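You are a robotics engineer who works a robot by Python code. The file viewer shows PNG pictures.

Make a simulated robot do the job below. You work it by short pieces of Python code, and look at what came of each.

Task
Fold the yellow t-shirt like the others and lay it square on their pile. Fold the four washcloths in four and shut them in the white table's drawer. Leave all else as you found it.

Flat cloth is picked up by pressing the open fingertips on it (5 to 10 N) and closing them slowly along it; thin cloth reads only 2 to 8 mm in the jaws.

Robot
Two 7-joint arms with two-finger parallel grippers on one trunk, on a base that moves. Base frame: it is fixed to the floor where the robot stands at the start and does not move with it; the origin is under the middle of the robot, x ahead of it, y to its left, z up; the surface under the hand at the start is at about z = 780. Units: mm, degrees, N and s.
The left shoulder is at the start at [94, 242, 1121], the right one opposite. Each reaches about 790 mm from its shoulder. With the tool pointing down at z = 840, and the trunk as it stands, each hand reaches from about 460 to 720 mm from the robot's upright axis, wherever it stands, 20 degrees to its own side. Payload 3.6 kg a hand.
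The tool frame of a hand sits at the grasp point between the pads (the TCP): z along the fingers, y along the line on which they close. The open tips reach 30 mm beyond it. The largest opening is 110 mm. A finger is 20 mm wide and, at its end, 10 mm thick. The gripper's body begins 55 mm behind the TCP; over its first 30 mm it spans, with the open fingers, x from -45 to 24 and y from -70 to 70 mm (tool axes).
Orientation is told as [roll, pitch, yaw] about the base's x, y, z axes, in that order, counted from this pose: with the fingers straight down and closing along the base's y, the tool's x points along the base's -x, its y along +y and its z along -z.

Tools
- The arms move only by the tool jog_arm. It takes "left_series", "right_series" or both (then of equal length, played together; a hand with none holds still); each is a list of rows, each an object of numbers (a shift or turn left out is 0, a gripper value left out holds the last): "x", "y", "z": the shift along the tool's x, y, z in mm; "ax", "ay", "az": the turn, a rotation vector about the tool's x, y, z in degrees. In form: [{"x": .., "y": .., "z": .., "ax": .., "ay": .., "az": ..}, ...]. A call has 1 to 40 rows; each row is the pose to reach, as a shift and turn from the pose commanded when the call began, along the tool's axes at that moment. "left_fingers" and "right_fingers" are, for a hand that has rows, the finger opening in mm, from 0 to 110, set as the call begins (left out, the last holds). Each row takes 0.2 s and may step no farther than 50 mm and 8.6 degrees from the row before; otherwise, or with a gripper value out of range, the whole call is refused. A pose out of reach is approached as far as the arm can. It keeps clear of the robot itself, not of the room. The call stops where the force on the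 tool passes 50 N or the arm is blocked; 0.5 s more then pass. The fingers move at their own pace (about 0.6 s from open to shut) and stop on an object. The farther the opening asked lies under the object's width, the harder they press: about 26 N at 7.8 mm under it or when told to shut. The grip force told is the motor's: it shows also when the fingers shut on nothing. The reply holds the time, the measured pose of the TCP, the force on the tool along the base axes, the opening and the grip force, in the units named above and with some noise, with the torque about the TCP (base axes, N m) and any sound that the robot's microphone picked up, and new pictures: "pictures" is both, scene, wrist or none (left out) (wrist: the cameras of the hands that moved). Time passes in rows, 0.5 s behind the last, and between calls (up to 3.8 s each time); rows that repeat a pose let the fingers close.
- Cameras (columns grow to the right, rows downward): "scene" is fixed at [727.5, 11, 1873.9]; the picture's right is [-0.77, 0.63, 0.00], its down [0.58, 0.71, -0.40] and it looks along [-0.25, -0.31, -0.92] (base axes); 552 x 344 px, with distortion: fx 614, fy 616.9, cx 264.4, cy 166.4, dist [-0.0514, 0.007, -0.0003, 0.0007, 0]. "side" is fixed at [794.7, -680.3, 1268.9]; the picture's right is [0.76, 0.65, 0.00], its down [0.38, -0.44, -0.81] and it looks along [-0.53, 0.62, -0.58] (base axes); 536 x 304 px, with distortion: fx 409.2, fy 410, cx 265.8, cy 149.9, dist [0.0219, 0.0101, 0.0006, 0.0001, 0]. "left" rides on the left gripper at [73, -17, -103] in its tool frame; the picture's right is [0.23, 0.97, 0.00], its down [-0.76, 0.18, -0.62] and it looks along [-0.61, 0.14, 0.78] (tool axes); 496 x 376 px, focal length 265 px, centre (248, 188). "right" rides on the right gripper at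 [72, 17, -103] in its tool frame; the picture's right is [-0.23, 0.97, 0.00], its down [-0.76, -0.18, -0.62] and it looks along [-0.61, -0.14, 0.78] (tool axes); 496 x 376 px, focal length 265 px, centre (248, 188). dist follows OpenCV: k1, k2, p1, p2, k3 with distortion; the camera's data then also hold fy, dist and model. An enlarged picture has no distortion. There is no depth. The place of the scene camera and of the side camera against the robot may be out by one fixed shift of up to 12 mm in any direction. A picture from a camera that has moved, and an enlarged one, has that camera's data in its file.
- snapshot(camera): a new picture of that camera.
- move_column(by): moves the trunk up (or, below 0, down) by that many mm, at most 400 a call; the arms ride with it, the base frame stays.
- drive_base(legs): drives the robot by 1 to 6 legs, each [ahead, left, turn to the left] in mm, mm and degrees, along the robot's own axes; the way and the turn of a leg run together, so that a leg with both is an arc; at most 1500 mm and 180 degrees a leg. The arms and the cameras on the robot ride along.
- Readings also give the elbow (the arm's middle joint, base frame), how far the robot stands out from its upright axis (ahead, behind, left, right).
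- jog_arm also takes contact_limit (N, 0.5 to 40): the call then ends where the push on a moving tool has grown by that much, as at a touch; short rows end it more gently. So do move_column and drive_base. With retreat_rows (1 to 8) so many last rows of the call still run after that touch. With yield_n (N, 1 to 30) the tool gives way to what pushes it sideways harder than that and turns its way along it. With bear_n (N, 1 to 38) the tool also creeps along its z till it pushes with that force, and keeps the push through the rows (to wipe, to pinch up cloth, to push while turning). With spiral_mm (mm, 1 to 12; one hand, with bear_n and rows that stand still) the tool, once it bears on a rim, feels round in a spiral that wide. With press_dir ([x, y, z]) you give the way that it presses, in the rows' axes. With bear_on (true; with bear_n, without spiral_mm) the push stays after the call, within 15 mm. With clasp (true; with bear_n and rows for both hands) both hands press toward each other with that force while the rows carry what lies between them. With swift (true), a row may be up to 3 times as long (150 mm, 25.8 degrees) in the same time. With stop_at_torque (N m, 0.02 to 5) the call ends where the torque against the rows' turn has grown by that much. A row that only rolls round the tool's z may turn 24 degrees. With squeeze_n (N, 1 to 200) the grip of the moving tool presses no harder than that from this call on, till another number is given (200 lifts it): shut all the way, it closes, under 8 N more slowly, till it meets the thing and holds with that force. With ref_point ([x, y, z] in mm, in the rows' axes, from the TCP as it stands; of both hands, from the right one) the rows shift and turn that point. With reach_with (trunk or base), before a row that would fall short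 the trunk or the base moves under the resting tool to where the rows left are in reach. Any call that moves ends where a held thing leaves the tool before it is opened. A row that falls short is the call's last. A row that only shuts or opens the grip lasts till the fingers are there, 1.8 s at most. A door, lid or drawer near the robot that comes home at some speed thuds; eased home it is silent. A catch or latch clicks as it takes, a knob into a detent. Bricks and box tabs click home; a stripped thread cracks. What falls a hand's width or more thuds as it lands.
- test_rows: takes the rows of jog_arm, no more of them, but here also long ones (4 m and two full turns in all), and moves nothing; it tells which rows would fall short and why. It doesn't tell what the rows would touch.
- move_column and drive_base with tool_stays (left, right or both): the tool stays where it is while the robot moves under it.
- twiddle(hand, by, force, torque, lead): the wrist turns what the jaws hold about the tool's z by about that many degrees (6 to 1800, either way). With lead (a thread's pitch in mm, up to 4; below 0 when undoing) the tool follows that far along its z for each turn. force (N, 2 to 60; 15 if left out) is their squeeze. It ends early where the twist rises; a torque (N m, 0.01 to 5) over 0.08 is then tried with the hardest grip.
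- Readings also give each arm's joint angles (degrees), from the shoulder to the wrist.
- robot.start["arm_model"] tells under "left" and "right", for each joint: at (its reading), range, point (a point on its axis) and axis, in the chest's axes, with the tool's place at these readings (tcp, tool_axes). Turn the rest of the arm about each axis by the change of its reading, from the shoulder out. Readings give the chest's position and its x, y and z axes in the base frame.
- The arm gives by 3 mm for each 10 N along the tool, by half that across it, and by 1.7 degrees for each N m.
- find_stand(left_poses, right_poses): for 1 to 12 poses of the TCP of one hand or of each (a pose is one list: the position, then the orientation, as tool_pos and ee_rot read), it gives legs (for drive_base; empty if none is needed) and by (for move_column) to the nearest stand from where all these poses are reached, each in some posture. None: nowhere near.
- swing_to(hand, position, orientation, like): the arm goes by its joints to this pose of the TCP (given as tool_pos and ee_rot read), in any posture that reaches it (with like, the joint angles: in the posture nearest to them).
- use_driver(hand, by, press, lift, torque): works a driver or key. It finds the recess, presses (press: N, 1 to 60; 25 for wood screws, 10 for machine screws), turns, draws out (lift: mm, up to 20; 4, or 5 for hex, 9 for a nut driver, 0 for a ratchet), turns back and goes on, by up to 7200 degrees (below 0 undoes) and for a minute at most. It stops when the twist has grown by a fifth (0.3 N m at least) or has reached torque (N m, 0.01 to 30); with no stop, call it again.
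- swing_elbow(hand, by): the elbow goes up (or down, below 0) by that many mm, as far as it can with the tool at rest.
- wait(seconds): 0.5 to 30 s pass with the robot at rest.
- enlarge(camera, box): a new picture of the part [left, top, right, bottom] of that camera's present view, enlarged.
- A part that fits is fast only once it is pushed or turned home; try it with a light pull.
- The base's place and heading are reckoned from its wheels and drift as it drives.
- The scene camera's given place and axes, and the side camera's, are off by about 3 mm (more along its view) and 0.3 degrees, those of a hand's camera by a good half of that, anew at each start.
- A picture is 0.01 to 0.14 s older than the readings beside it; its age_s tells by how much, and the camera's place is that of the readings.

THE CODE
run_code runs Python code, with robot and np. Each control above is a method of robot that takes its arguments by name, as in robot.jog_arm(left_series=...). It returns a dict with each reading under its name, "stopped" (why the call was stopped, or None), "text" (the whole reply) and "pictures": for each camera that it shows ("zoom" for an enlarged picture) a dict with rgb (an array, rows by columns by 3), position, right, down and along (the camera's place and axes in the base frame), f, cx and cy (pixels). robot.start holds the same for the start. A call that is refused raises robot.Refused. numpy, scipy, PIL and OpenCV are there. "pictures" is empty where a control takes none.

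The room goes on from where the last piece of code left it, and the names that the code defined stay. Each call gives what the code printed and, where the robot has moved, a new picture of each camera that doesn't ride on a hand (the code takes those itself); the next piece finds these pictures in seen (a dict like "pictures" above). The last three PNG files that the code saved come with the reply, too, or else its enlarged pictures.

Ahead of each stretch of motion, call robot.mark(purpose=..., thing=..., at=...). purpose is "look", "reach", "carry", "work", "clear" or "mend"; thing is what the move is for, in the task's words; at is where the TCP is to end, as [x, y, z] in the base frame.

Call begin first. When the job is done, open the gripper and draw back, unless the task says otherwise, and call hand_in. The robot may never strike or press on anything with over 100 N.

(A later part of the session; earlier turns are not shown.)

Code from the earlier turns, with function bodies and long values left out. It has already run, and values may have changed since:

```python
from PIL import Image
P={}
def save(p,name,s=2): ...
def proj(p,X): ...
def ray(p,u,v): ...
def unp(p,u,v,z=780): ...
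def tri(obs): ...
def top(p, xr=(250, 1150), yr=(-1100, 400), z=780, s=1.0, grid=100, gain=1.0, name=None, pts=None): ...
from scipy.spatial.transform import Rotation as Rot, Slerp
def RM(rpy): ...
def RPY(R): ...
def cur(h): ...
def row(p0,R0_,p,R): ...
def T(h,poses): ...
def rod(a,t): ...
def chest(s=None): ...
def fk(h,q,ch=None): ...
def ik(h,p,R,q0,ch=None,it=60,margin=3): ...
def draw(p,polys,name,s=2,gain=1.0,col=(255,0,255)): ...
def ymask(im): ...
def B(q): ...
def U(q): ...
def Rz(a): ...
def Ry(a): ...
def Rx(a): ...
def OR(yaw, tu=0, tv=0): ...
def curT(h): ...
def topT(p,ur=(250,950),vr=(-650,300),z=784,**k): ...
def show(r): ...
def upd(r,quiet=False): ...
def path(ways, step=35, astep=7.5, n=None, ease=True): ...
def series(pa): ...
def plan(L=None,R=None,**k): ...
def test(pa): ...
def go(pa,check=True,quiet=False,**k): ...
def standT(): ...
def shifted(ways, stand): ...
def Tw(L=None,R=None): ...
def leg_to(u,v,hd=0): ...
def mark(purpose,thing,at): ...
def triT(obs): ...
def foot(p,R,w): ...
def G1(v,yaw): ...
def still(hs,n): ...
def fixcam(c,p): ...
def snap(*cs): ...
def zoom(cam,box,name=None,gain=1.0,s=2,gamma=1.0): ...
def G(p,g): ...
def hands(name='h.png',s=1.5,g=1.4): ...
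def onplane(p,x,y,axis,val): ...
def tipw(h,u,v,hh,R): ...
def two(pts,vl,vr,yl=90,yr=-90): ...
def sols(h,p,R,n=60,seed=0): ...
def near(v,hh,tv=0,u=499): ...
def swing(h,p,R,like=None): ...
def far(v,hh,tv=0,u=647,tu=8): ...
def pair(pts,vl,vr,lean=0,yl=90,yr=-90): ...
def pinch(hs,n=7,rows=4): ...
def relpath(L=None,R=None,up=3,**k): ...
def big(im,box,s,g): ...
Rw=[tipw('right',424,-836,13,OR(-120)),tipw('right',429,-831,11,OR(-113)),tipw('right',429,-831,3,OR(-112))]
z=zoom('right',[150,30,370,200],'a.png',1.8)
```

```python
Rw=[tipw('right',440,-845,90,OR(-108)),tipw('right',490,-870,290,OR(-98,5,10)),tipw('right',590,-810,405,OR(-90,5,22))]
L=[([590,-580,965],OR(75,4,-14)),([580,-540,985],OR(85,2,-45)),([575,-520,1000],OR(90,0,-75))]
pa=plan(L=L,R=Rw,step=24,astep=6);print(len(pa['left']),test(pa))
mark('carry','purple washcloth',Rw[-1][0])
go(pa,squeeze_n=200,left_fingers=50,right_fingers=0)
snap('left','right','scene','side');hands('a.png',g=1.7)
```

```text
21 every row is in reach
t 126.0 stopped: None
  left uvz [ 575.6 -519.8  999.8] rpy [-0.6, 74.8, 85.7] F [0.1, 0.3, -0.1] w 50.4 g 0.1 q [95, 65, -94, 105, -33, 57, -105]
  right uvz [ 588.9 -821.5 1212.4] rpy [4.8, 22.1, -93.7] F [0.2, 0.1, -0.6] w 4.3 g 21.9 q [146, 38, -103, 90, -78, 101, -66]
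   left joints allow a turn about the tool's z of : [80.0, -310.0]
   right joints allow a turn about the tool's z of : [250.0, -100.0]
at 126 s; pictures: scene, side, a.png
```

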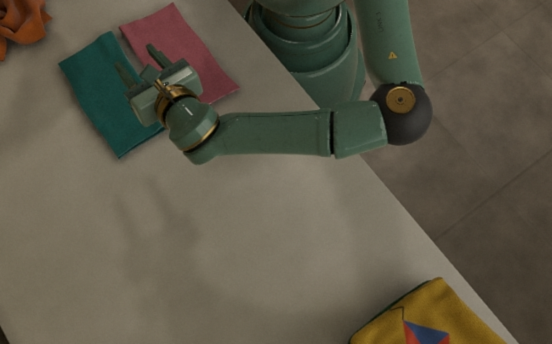

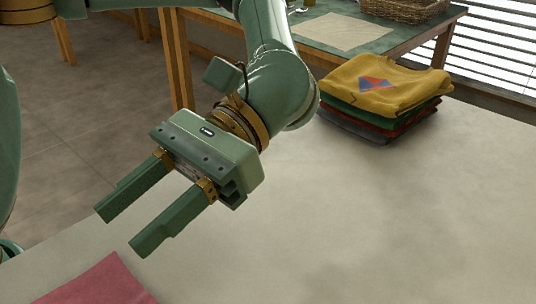

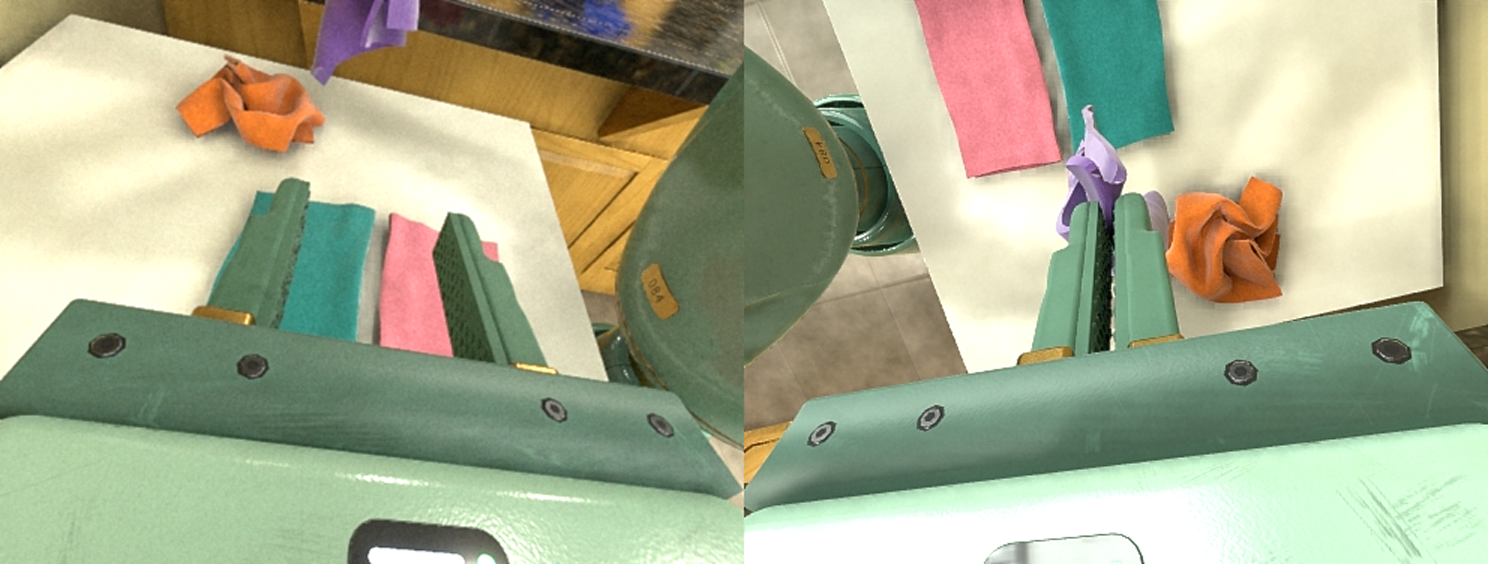

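```python
lg=leg_to(45,-360,0);print(lg)
mark('carry','purple washcloth',[537,-490,1212])
r=upd(robot.drive_base(legs=[lg]));print(standT())
snap('left','right','scene','side');hands('a.png',g=1.5);save(G(P['side'],1.8),'b.png');save(G(P['scene'],2),'c.png')
```

```text
[-50.11810109679713, 331.7120261853105, -0.6499999999999999]
t 128.8 stopped: None
  left uvz [ 524.7 -197.7  999.7] rpy [-0.5, 74.8, 85.2] F [0.5, -0.2, 0.1] w 50.4 g 0.1 q [95, 65, -94, 105, -33, 57, -105]
  right uvz [ 534.5 -499.6 1212.7] rpy [4.8, 22.2, -94.4] F [0.2, 0.1, -0.5] w 4.3 g 21.4 q [146, 38, -103, 90, -78, 101, -66]
(array([  38.7014399 , -362.19863135,    0.        ]), np.float64(0.1499999999999999))
at 129 s; pictures: scene, side, a.png, b.png, c.png
```

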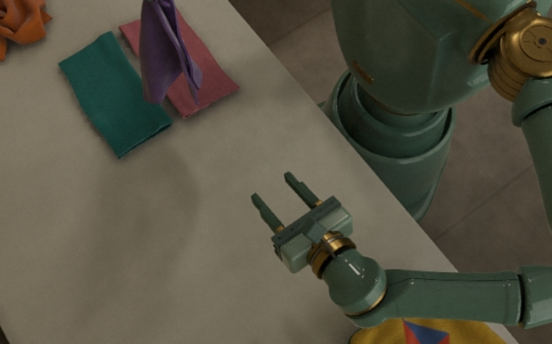

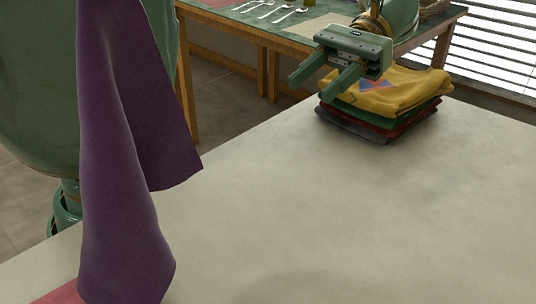

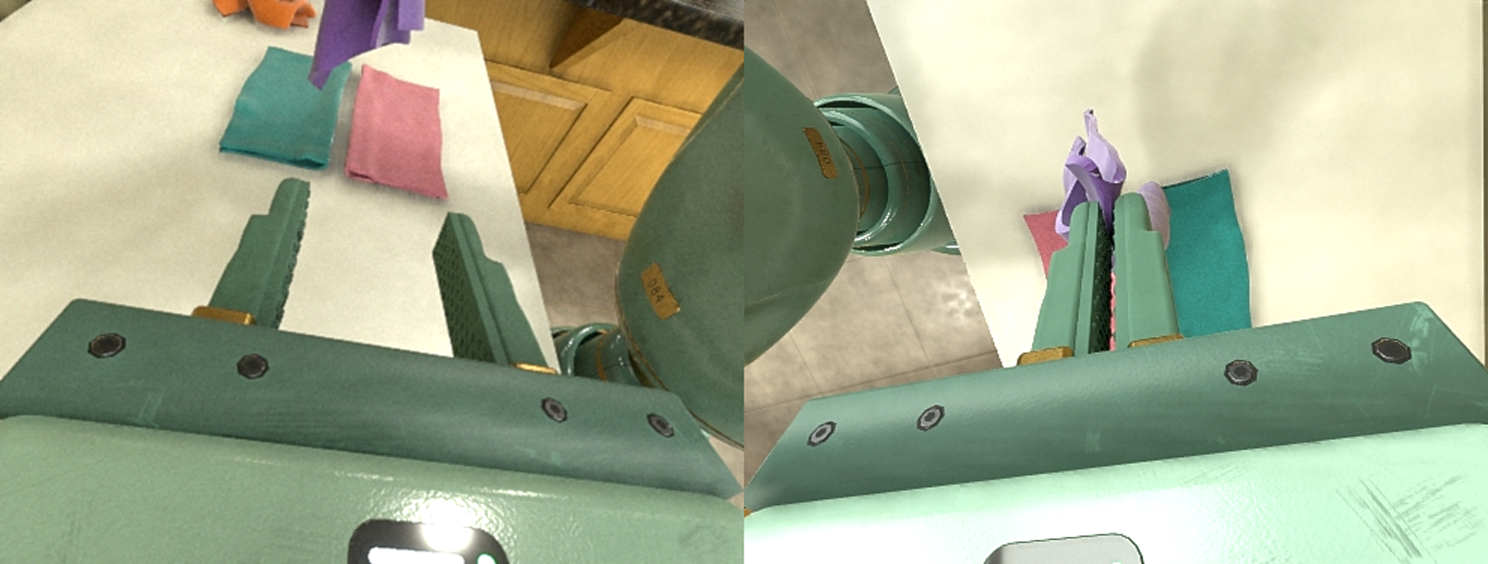

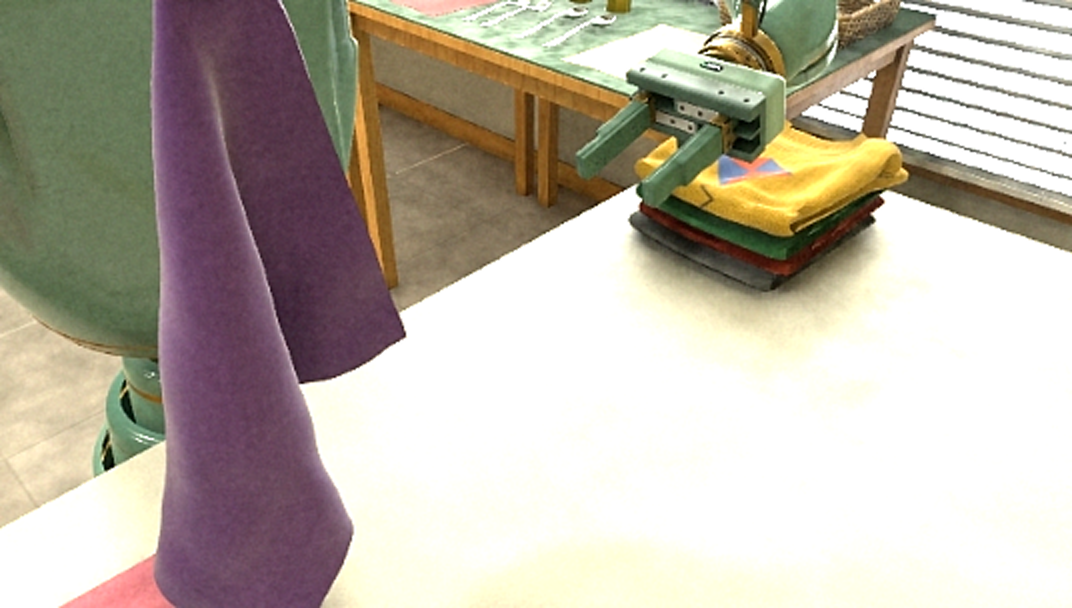

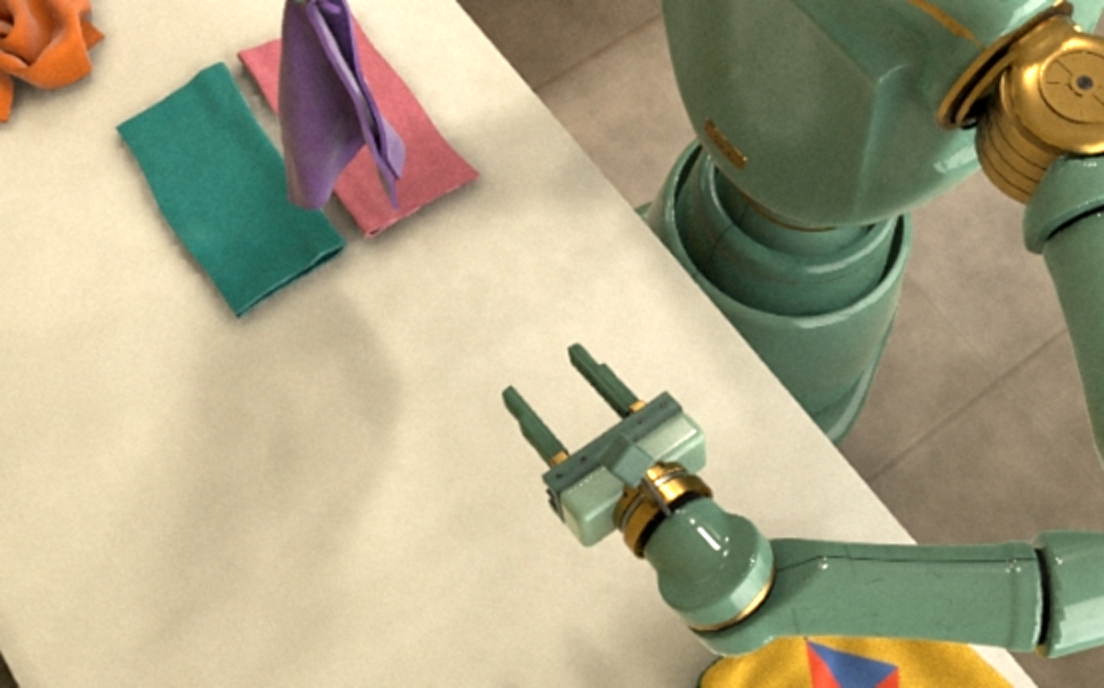

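```python
zs=zoom('side',[110,90,260,200],'a.png',2.6,gamma=.8)
zc=zoom('scene',[120,0,240,115],'b.png',2.4,gamma=.8)
zl=zoom('left',[195,0,305,70],None);zr=zoom('right',[190,60,300,170],None)
save(np.hstack([G(zl,2),G(zr,1.2)]),'c.png',1.5)
```

```text
at 133 s; pictures: a.png, b.png, c.png
```

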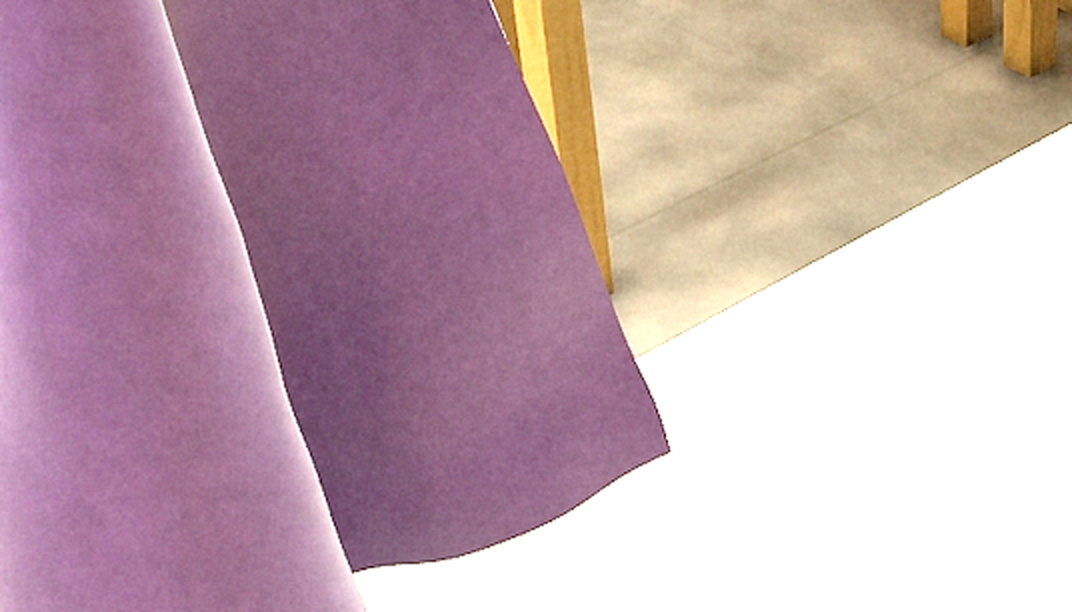

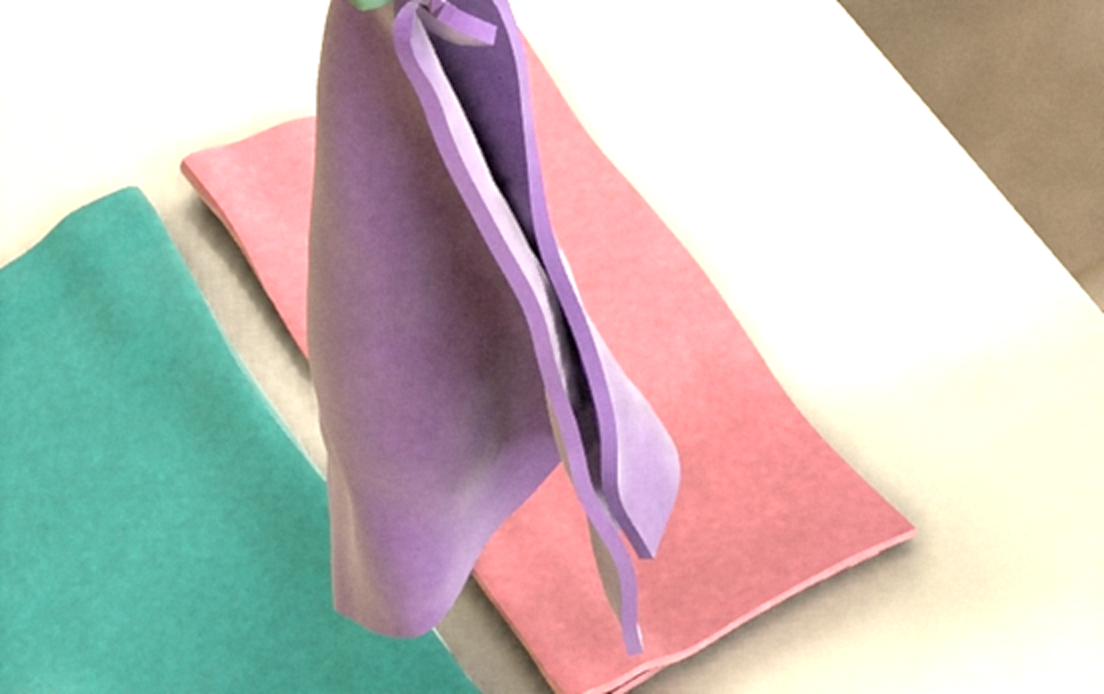

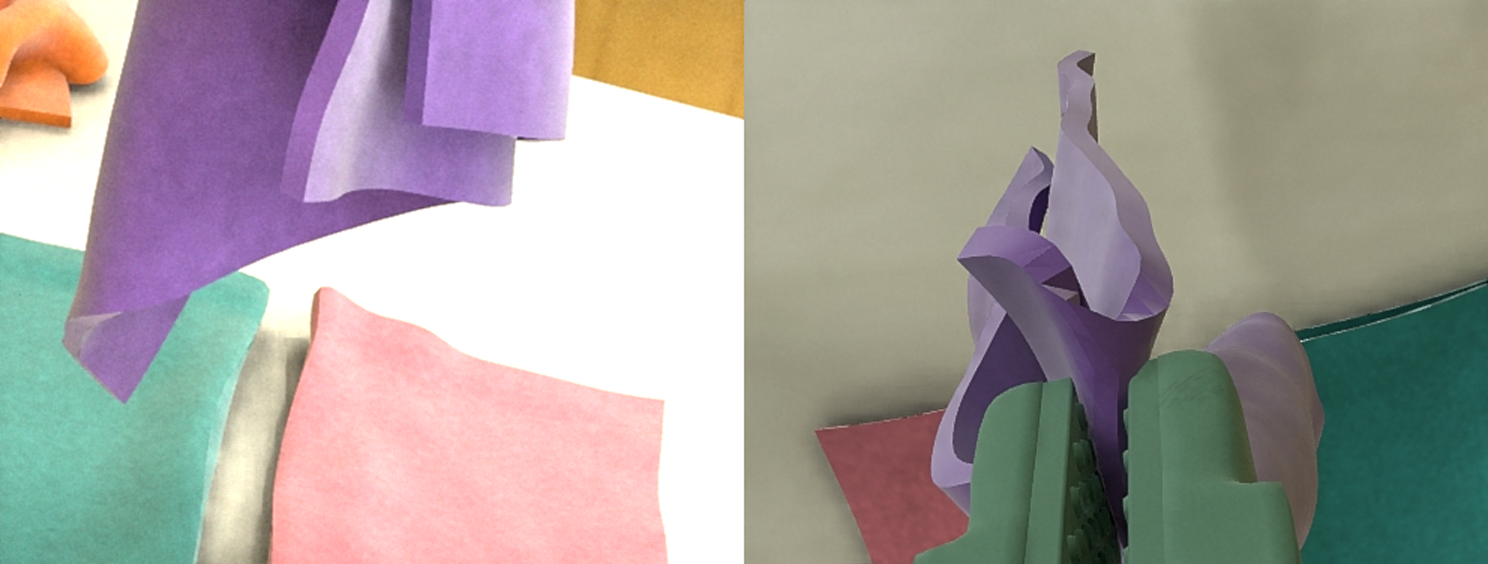

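```python
c1=[(zs,669/2,451/2),(zc,633/2,652/2),(zl,293/1.5,198/1.5),(zr,333/1.5,52/1.5)]
c2=[(zc,646/2,558/2),(zl,414/1.5,122/1.5),(zr,292/1.5,150/1.5)]
print('c1',triT(c1),'hand cams',triT(c1[2:]),'fixed',triT(c1[:2]),'left+side',triT([c1[0],c1[2]]))
print('c2',triT(c2),triT(c2[1:]))
print('bottom',triT([(zl,125/1.5,402/1.5),(zc,335/2,608/2)]))
X=tri(c1)[0];u1=U(X)[0]
for q in [(636,360),(560,160),(492,0),(560,512),(450,558),(355,570)]: print(q,onplane(zs,q[0]/2,q[1]/2,0,u1))
print('grip',curT('right')[0]+30*curT('right')[1][:,2])
```

```text
c1 (array([ 540.8, -417.9,  968.4]), array([0.8, 3.8, 2.2, 2. ])) hand cams (array([ 539.3, -416.1,  967.8]), array([0.3, 0.3])) fixed (array([ 543.9, -419.4,  971.2]), array([0.3, 0.3])) left+side (array([ 539.4, -416.4,  967.3]), array([0.6, 0.6]))
c2 (array([ 523.7, -437.9,  975.3]), array([2.8, 2.1, 1.5])) (array([ 522.8, -436.3,  975. ]), array([0.9, 0.9]))
bottom (array([ 577.4, -554.2,  849.5]), array([8.2, 8.2]))
(636, 360) [ 540.8 -422.6  994.2]
(560, 160) [ 540.8 -434.4 1045.9]
(492, 0) [ 540.8 -443.9 1082. ]
(560, 512) [ 540.8 -444.9  968.3]
(450, 558) [ 540.8 -470.6  972.4]
(355, 570) [ 540.8 -490.1  981.9]
grip [ 537.13602555 -488.30818234 1185.02129721]
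at 133 s; pictures: none, as the robot has not moved
```

```python
def tipp(p,R): return (np.array(p,float)-30*R[:,2],R)
Rg=OR(90,0,-78)
L=[tipp([536,-330,992],Rg),tipp([540,-398,985],Rg)]
pa=plan(L=L,step=30);print(test(pa))
mark('reach','purple washcloth',L[-1][0])
go(pa,left_fingers=26)
snap('left','side','scene')
zs=zoom('side',[150,110,290,210],'a.png',2.0,gamma=.8)
zc=zoom('scene',[160,50,260,140],'b.png',2.2,gamma=.8)
zl=zoom('left',[150,0,370,170],'c.png',2)
```

```text
every row is in reach
t 134.5 stopped: None
  left uvz [ 539.7 -367.5  990.6] rpy [0.3, 78.1, 86.6] F [0.0, 0.3, 0.0] w 26.3 g 0.1 q [93, 41, -94, 104, -27, 30, -92]
  right uvz [ 534.2 -498.5 1212.8] rpy [4.8, 22.1, -94.4] F [0.1, 0.2, -0.4] w 4.3 g 21.4 q [146, 38, -103, 90, -78, 101, -66]
   left joints allow a turn about the tool's z of : [100.0, -330.0]
at 135 s; pictures: scene, side, a.png, b.png, c.png
```

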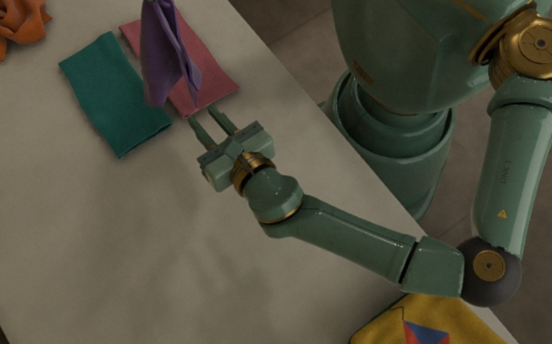

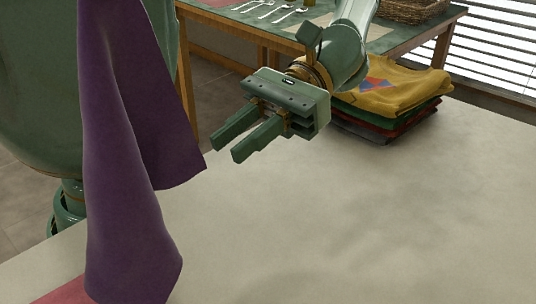

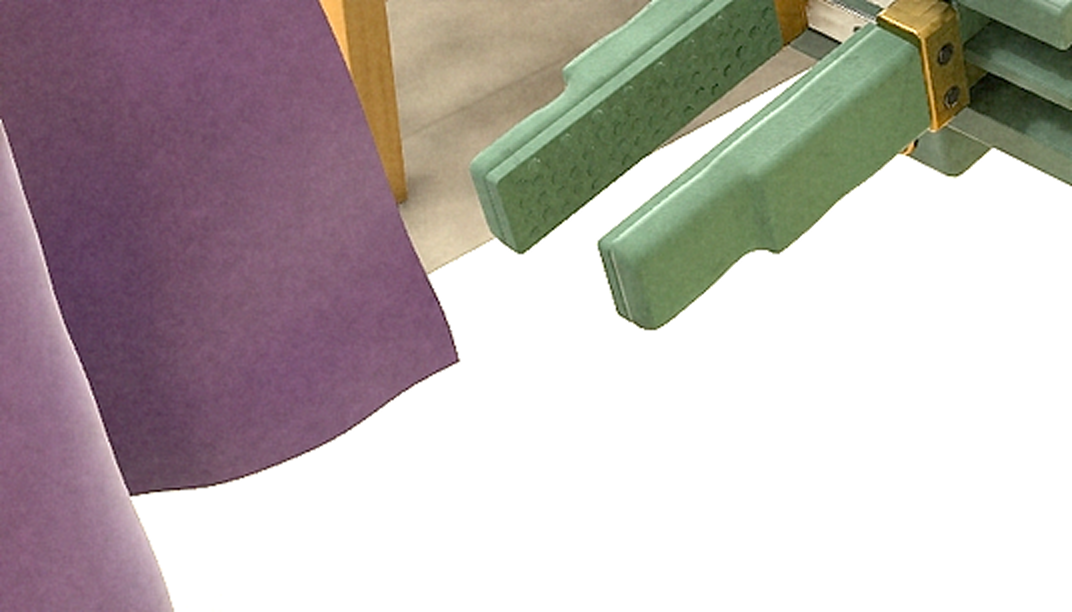

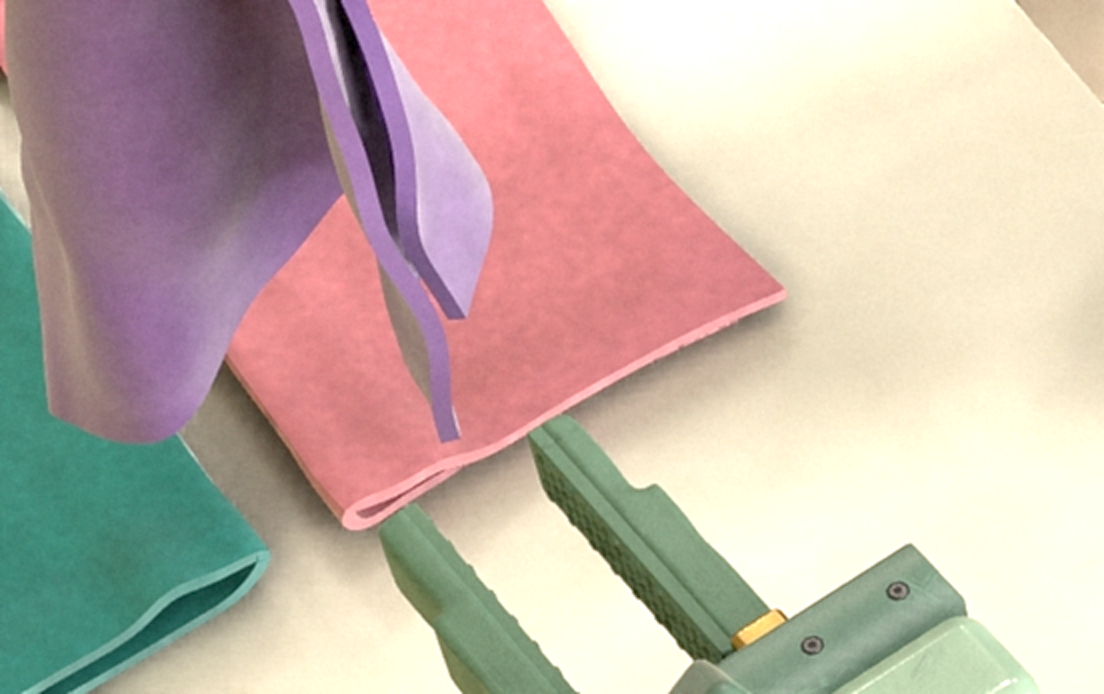

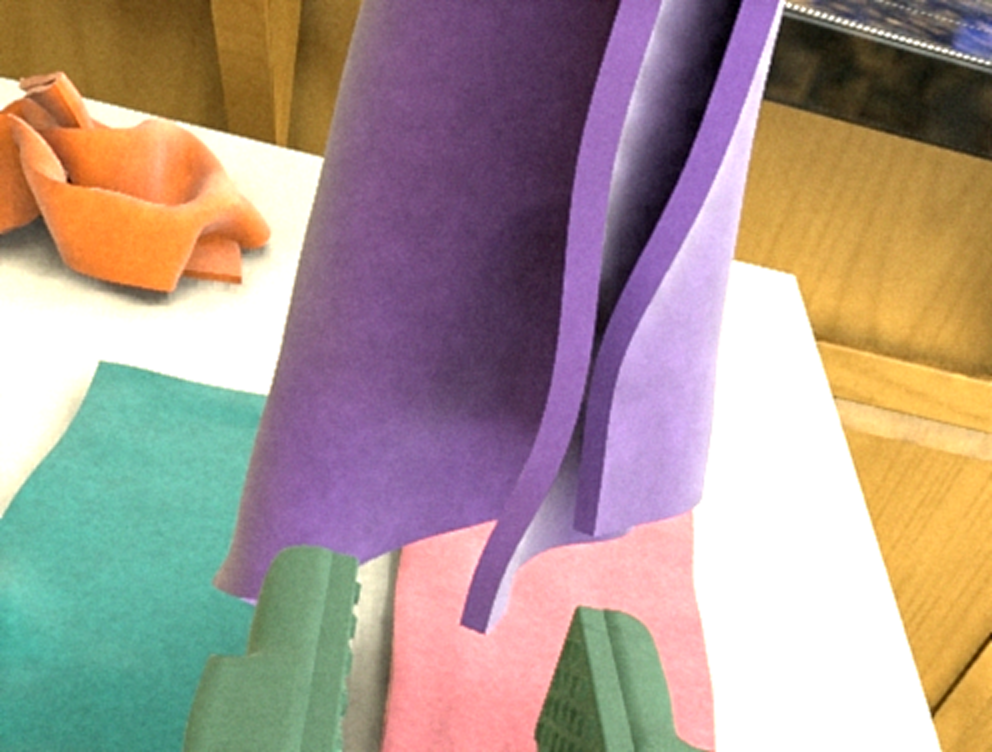

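```python
c=triT([(zs,458/2,361/2),(zc,451/2,440/2),(zl,474/2,629/2)]);print('corner',c)
print('fixed: corner',triT([(zs,458/2,361/2),(zc,451/2,440/2)]),'finger upper inner',triT([(zs,497/2,178/2),(zc,531/2,433/2)]))
p,R=curT('left');print('robot says',p+R@np.array([10,13.1,30]))
print('c2',triT([(zc,457/2,319/2),(zl,586/2,532/2)]))
```

```text
corner (array([ 535.5, -417.2,  968.7]), array([1.7, 2.3, 2.8]))
fixed: corner (array([ 538. , -417.7,  970.2]), array([0.7, 0.7])) finger upper inner (array([ 528.3, -396.4,  996.3]), array([0.2, 0.2]))
robot says [ 526.51548663 -398.87216715  994.21319286]
c2 (array([ 518.1, -441. ,  973. ]), array([2.3, 2.3]))
at 135 s; pictures: none, as the robot has not moved
```

```python
L=[tipp([537.5,-434,979],Rg)]
mark('reach','purple washcloth',L[-1][0])
go(plan(L=L,step=13),quiet=True)
mark('work','purple washcloth',L[-1][0])
upd(robot.jog_arm(**still(['left'],3),left_fingers=0,squeeze_n=200))
zs=zoom('side',[130,110,270,210],'a.png',2.0,gamma=.8)
zl=zoom('left',[150,0,370,170],'c.png',2)
```

```text
t 136.8 stopped: None
  left uvz [ 537.5 -405.1  985.3] rpy [0.3, 78.1, 87.2] F [0.2, 0.2, -0.2] w 2.9 g 26.1 q [92, 35, -95, 102, -27, 24, -89]
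  right uvz [ 534.3 -498.6 1212.7] rpy [4.8, 22.1, -94.4] F [0.0, 0.2, -0.3] w 4.3 g 21.4 q [146, 38, -103, 90, -78, 101, -66]
   left_mean force : [0.23, 0.03, 0.02]
   right_mean force : [0.03, 0.24, -0.4]
   left joints allow a turn about the tool's z of : [110.0, -340.0]
at 137 s; pictures: scene, side, a.png, c.png
```

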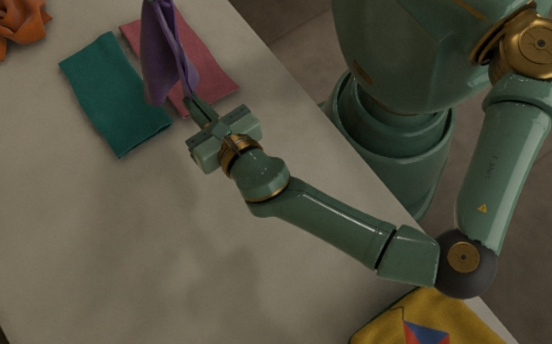

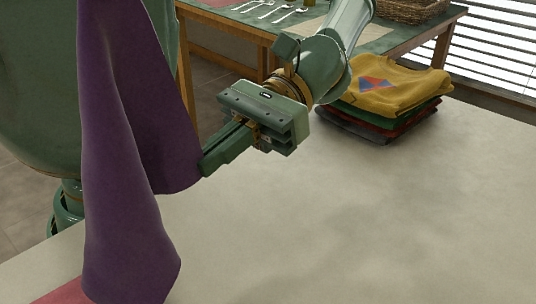

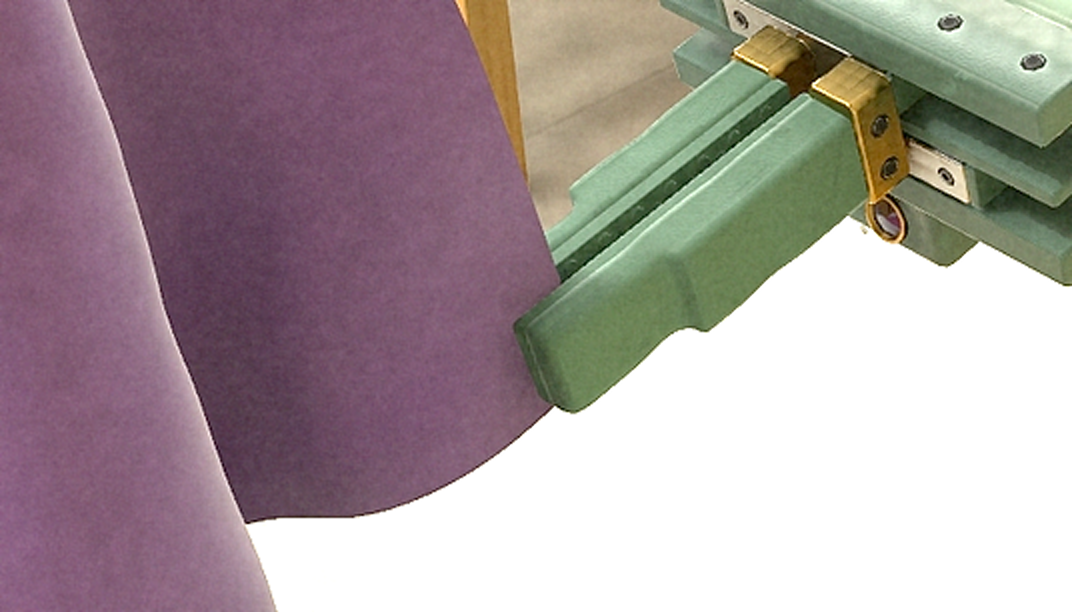

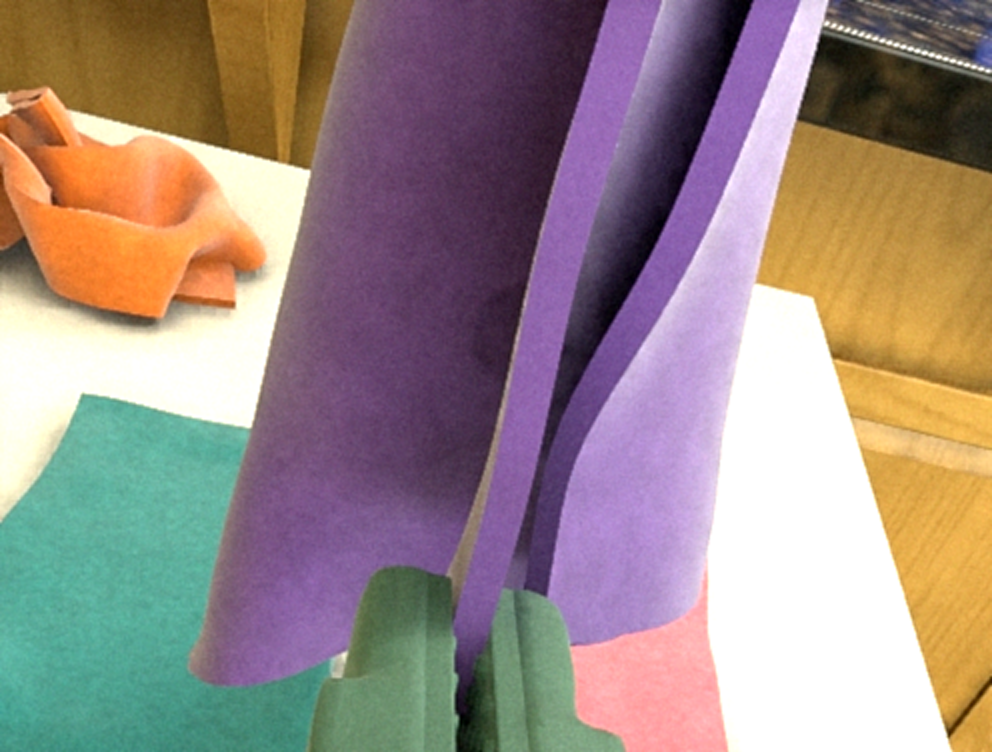

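```python
def tips(h): 
    p,R=curT(h);return p+30*R[:,2]
def spread(end_mid,D,tvl,tvr,tu=0,n=4,yl=90,yr=-90):
    a,b=tips('left'),tips('right');m0=(a+b)/2;d0=a-b;D0=np.linalg.norm(d0)
    Rl0,Rr0=curT('left')[1],curT('right')[1];Rl1,Rr1=OR(yl,tu,tvl),OR(yr,tu,tvr)
    rv=Rot.align_vectors([[0,1,0]],[d0/D0])[0].as_rotvec()
    L=[];Rw=[]
    for s in np.linspace(0,1,n+1)[1:]:
        d=Rot.from_rotvec(rv*s).apply(d0/D0)*(D0+(D-D0)*s);m=m0+(np.array(end_mid)-m0)*s
        L.append(tipp(m+d/2,Slerp([0,1],Rot.from_matrix([Rl0,Rl1]))(s).as_matrix()))
        Rw.append(tipp(m-d/2,Slerp([0,1],Rot.from_matrix([Rr0,Rr1]))(s).as_matrix()))
    return L,Rw
L,Rw=spread([470,-352,1075],220,-12,18)
pa=plan(L=L,R=Rw,step=20,astep=5);print(len(pa['left']),test(pa))
mark('work','purple washcloth',L[-1][0])
go(pa)
snap('left','right','scene','side');hands('a.png',g=1.5);save(G(P['side'],1.8),'b.png');save(G(P['scene'],2),'c.png')
```

```text
15 every row is in reach
t 140.9 stopped: None
  left uvz [ 470.9 -237.2 1105.7] rpy [-0.2, 11.9, 86.3] F [-0.6, -8.8, -0.7] w 2.9 g 26.4 q [152, 37, -119, 112, -71, 84, -53]
  right uvz [ 469.7 -468.9 1103.8] rpy [0.1, 18.7, -93.6] F [0.9, 8.7, 0.3] w 4.3 g 22.0 q [139, 42, -103, 114, -79, 87, -47]
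   left joints allow a turn about the tool's z of : [120.0, -240.0]
   right joints allow a turn about the tool's z of : [240.0, -120.0]
at 141 s; pictures: scene, side, a.png, b.png, c.png
```

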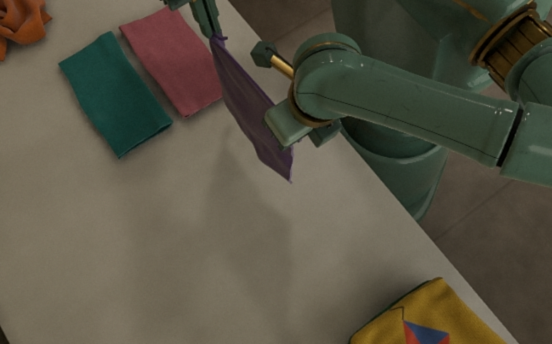

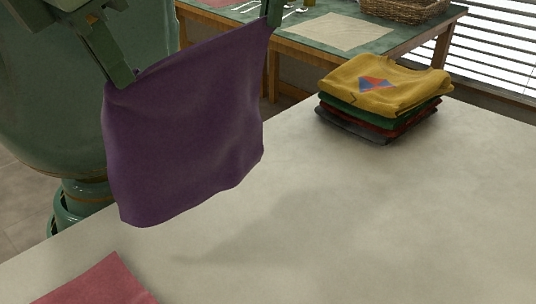

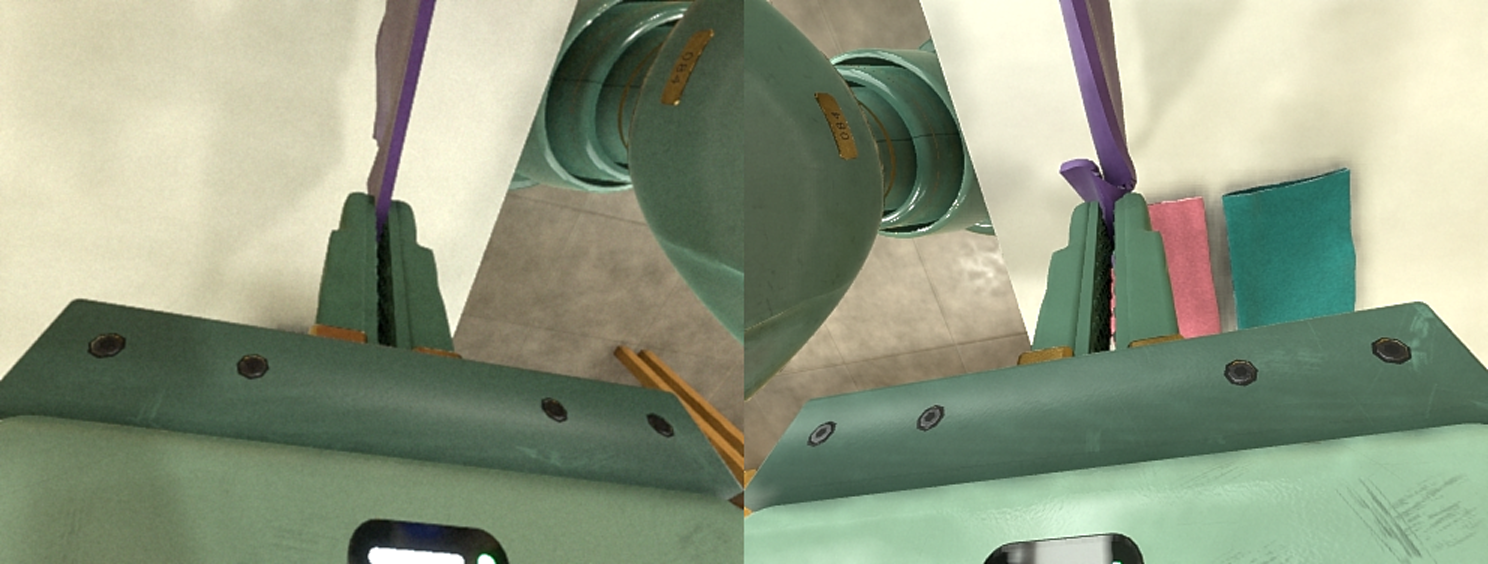

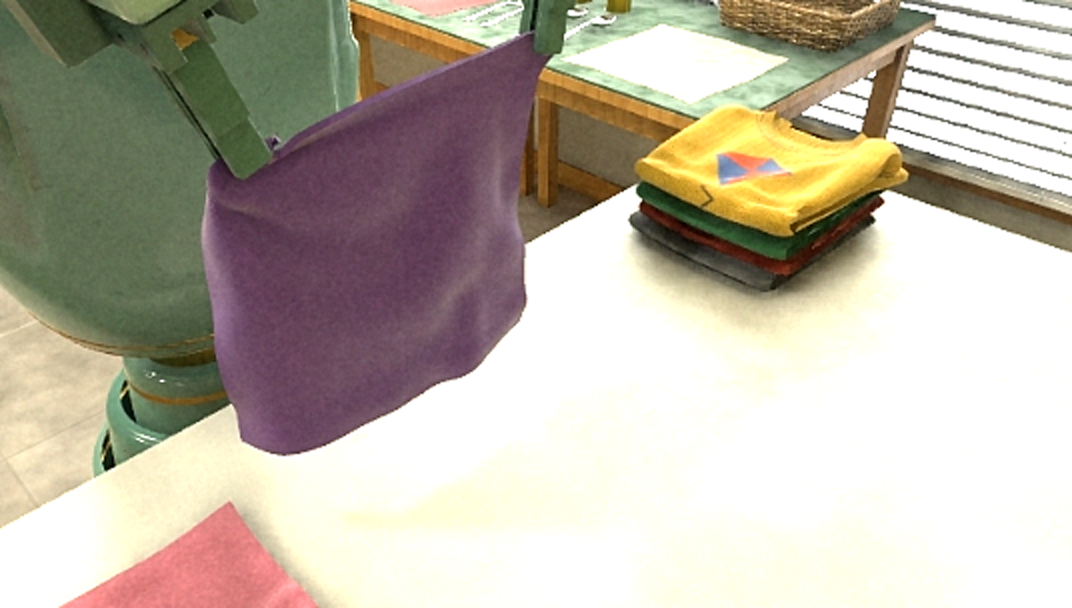

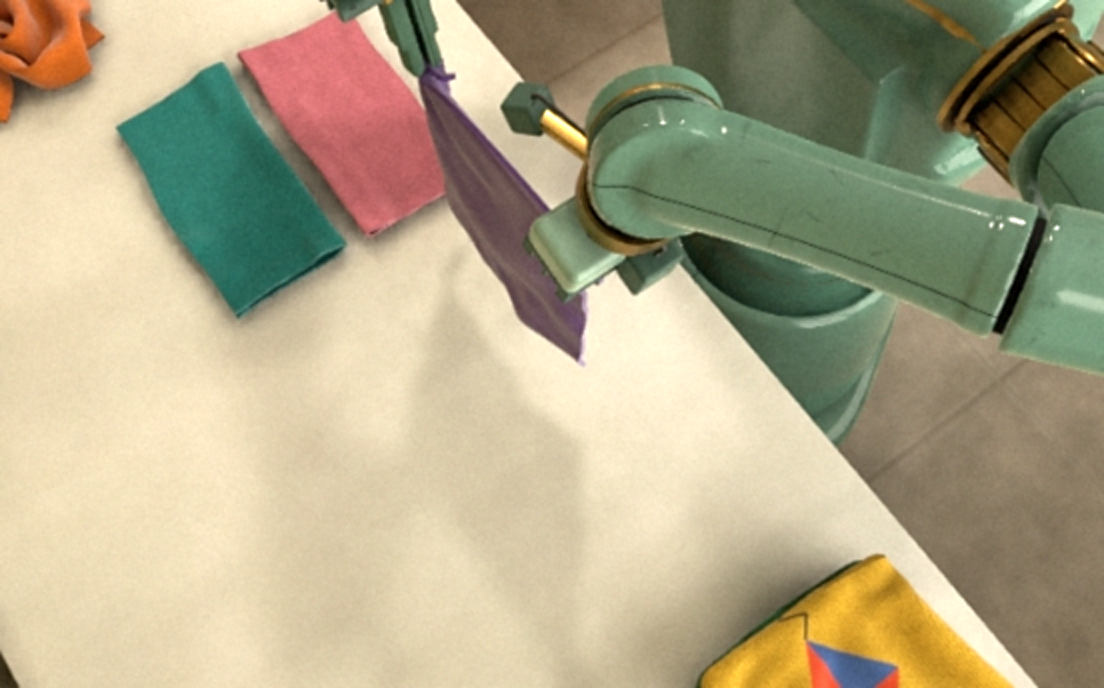

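```python
L=[tipp([462,-246,1072],OR(90,0,-8)),tipp([440,-245,1068],OR(90,0,-6))]
Rw=[tipp([462,-456,1072],OR(-70,0,14)),tipp([440,-456,1068],OR(-10,0,6))]
pa=plan(L=L,R=Rw,step=20,astep=7.5);print(len(pa['left']),test(pa))
mark('work','purple washcloth',L[-1][0])
go(pa)
snap('left','right','scene','side');hands('a.png',g=1.5);save(G(P['side'],1.8),'b.png');save(G(P['scene'],2),'c.png')
```

```text
12 every row is in reach
t 145.3 stopped: None
  left uvz [ 440.2 -240.7 1098. ] rpy [-0.1, 5.8, 86.2] F [-0.2, -4.5, 0.2] w 2.9 g 26.0 q [152, 36, -115, 118, -75, 88, -47]
  right uvz [ 440.4 -460.8 1097.4] rpy [5.2, 1.1, -13.4] F [0.5, 4.7, -0.1] w 4.3 g 21.5 q [141, 34, -102, 116, -85, 97, -122]
   left joints allow a turn about the tool's z of : [120.0, -230.0]
   right joints allow a turn about the tool's z of : [310.0, -50.0]
at 145 s; pictures: scene, side, a.png, b.png, c.png
```

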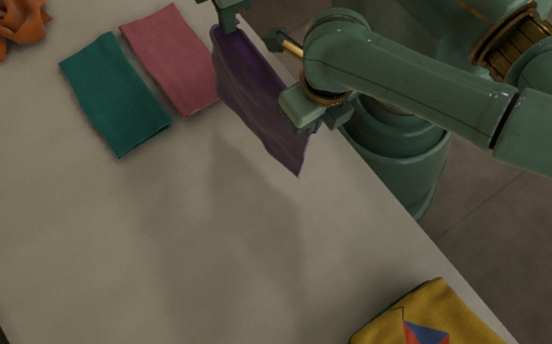

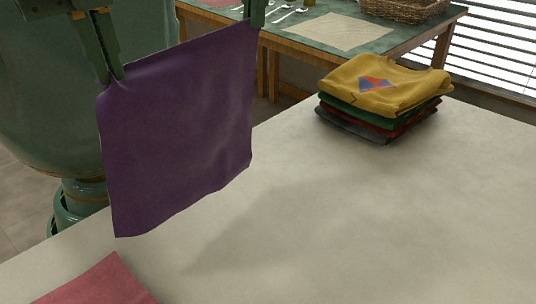

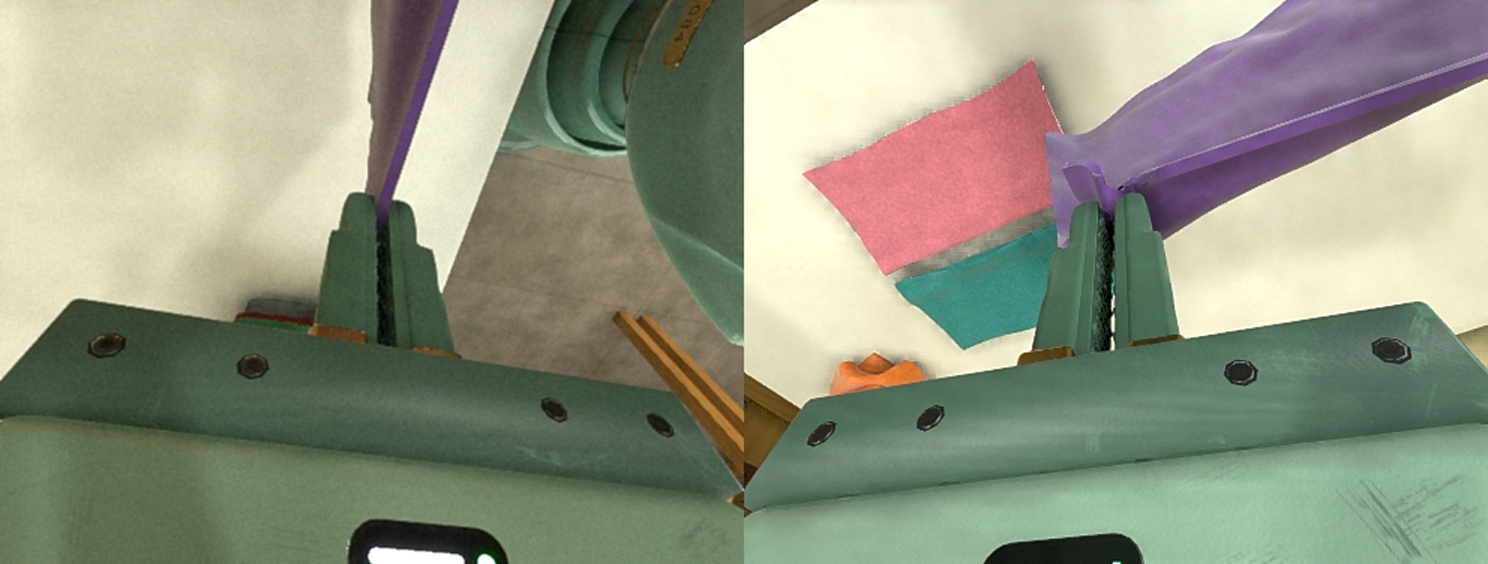

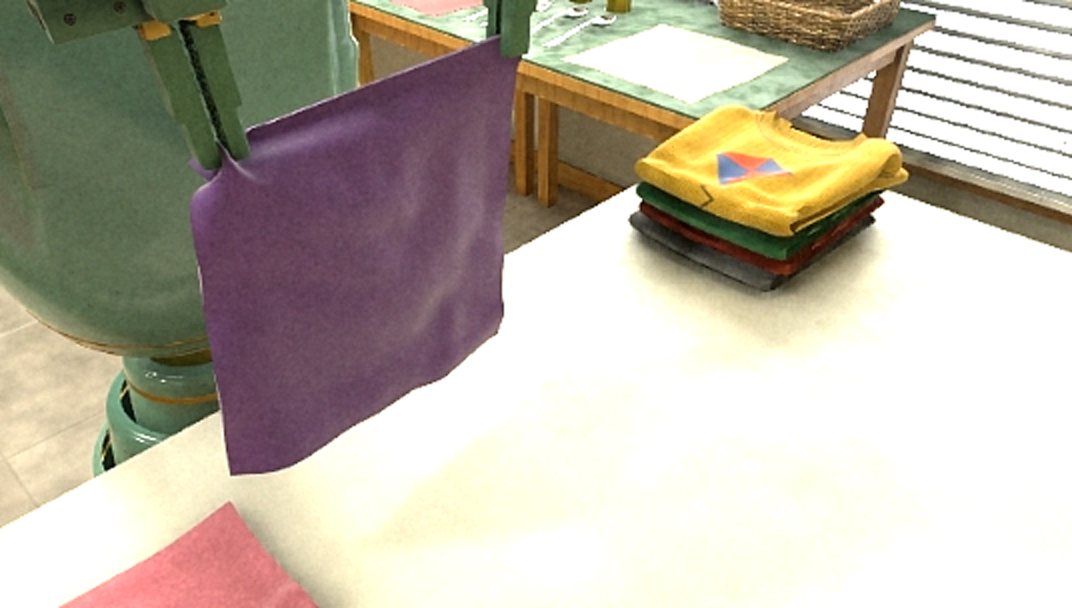

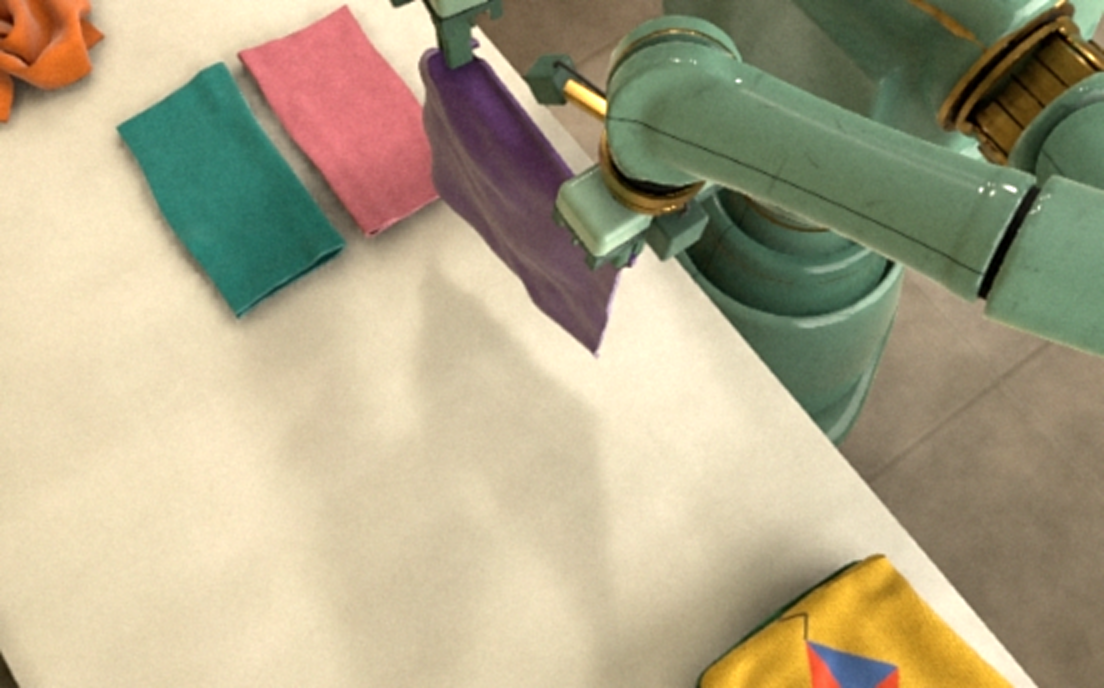

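```python
snap('side','scene','right')
print(triT([(P['side'],497/2,333/2),(P['scene'],597/2,355/2)]),triT([(P['side'],231/2,474/2),(P['right'],302/1.5,131/1.5)]))
pts=[(515,280,0),(550,246,2),(620,180,6),(690,122,12)]
L=[tipp([u,-242,780+hh],OR(90,t,-6)) for u,hh,t in pts]
Rw=[tipp([u-6,-449,781+hh],OR(-8,t*.5,6)) for u,hh,t in pts]
pa=plan(L=L,R=Rw,step=16,astep=5);print(len(pa['left']),test(pa))
mark('work','purple washcloth',L[-1][0])
go(pa)
snap('left','right','scene','side');hands('a.png',g=1.5)
topT(P['scene'],(450,780),(-540,-180),z=782,s=2.5,grid=50,gain=2,name='b.png')
a=topT(P['left'],(480,740),(-400,-180),z=782,s=2.6,grid=50,gain=1.6)
b=topT(P['right'],(480,740),(-560,-340),z=783,s=2.6,grid=50,gain=1.4)
Image.fromarray(np.hstack([a,b])).save('c.png')
```

```text
(array([ 436.6, -259.7,  829.8]), array([1.4, 1.4])) (array([ 447.6, -506.4,  857.9]), array([1.8, 1.8]))
21 every row is in reach
t 150.6 stopped: None
  left uvz [ 682.9 -239.   929.1] rpy [-11.7, 6.2, 86.5] F [-0.1, -0.8, 0.3] w 2.9 g 26.1 q [120, 19, -123, 73, -88, 68, -61]
  right uvz [ 680.7 -453.   933.2] rpy [6.9, -5.0, -12.4] F [0.3, 0.7, -0.2] w 4.3 g 21.5 q [114, 14, -113, 64, -94, 82, -150]
   left joints allow a turn about the tool's z of : [110.0, -230.0]
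   right joints allow a turn about the tool's z of : [320.0, -20.0]
at 151 s; pictures: scene, side, a.png, b.png, c.png
```

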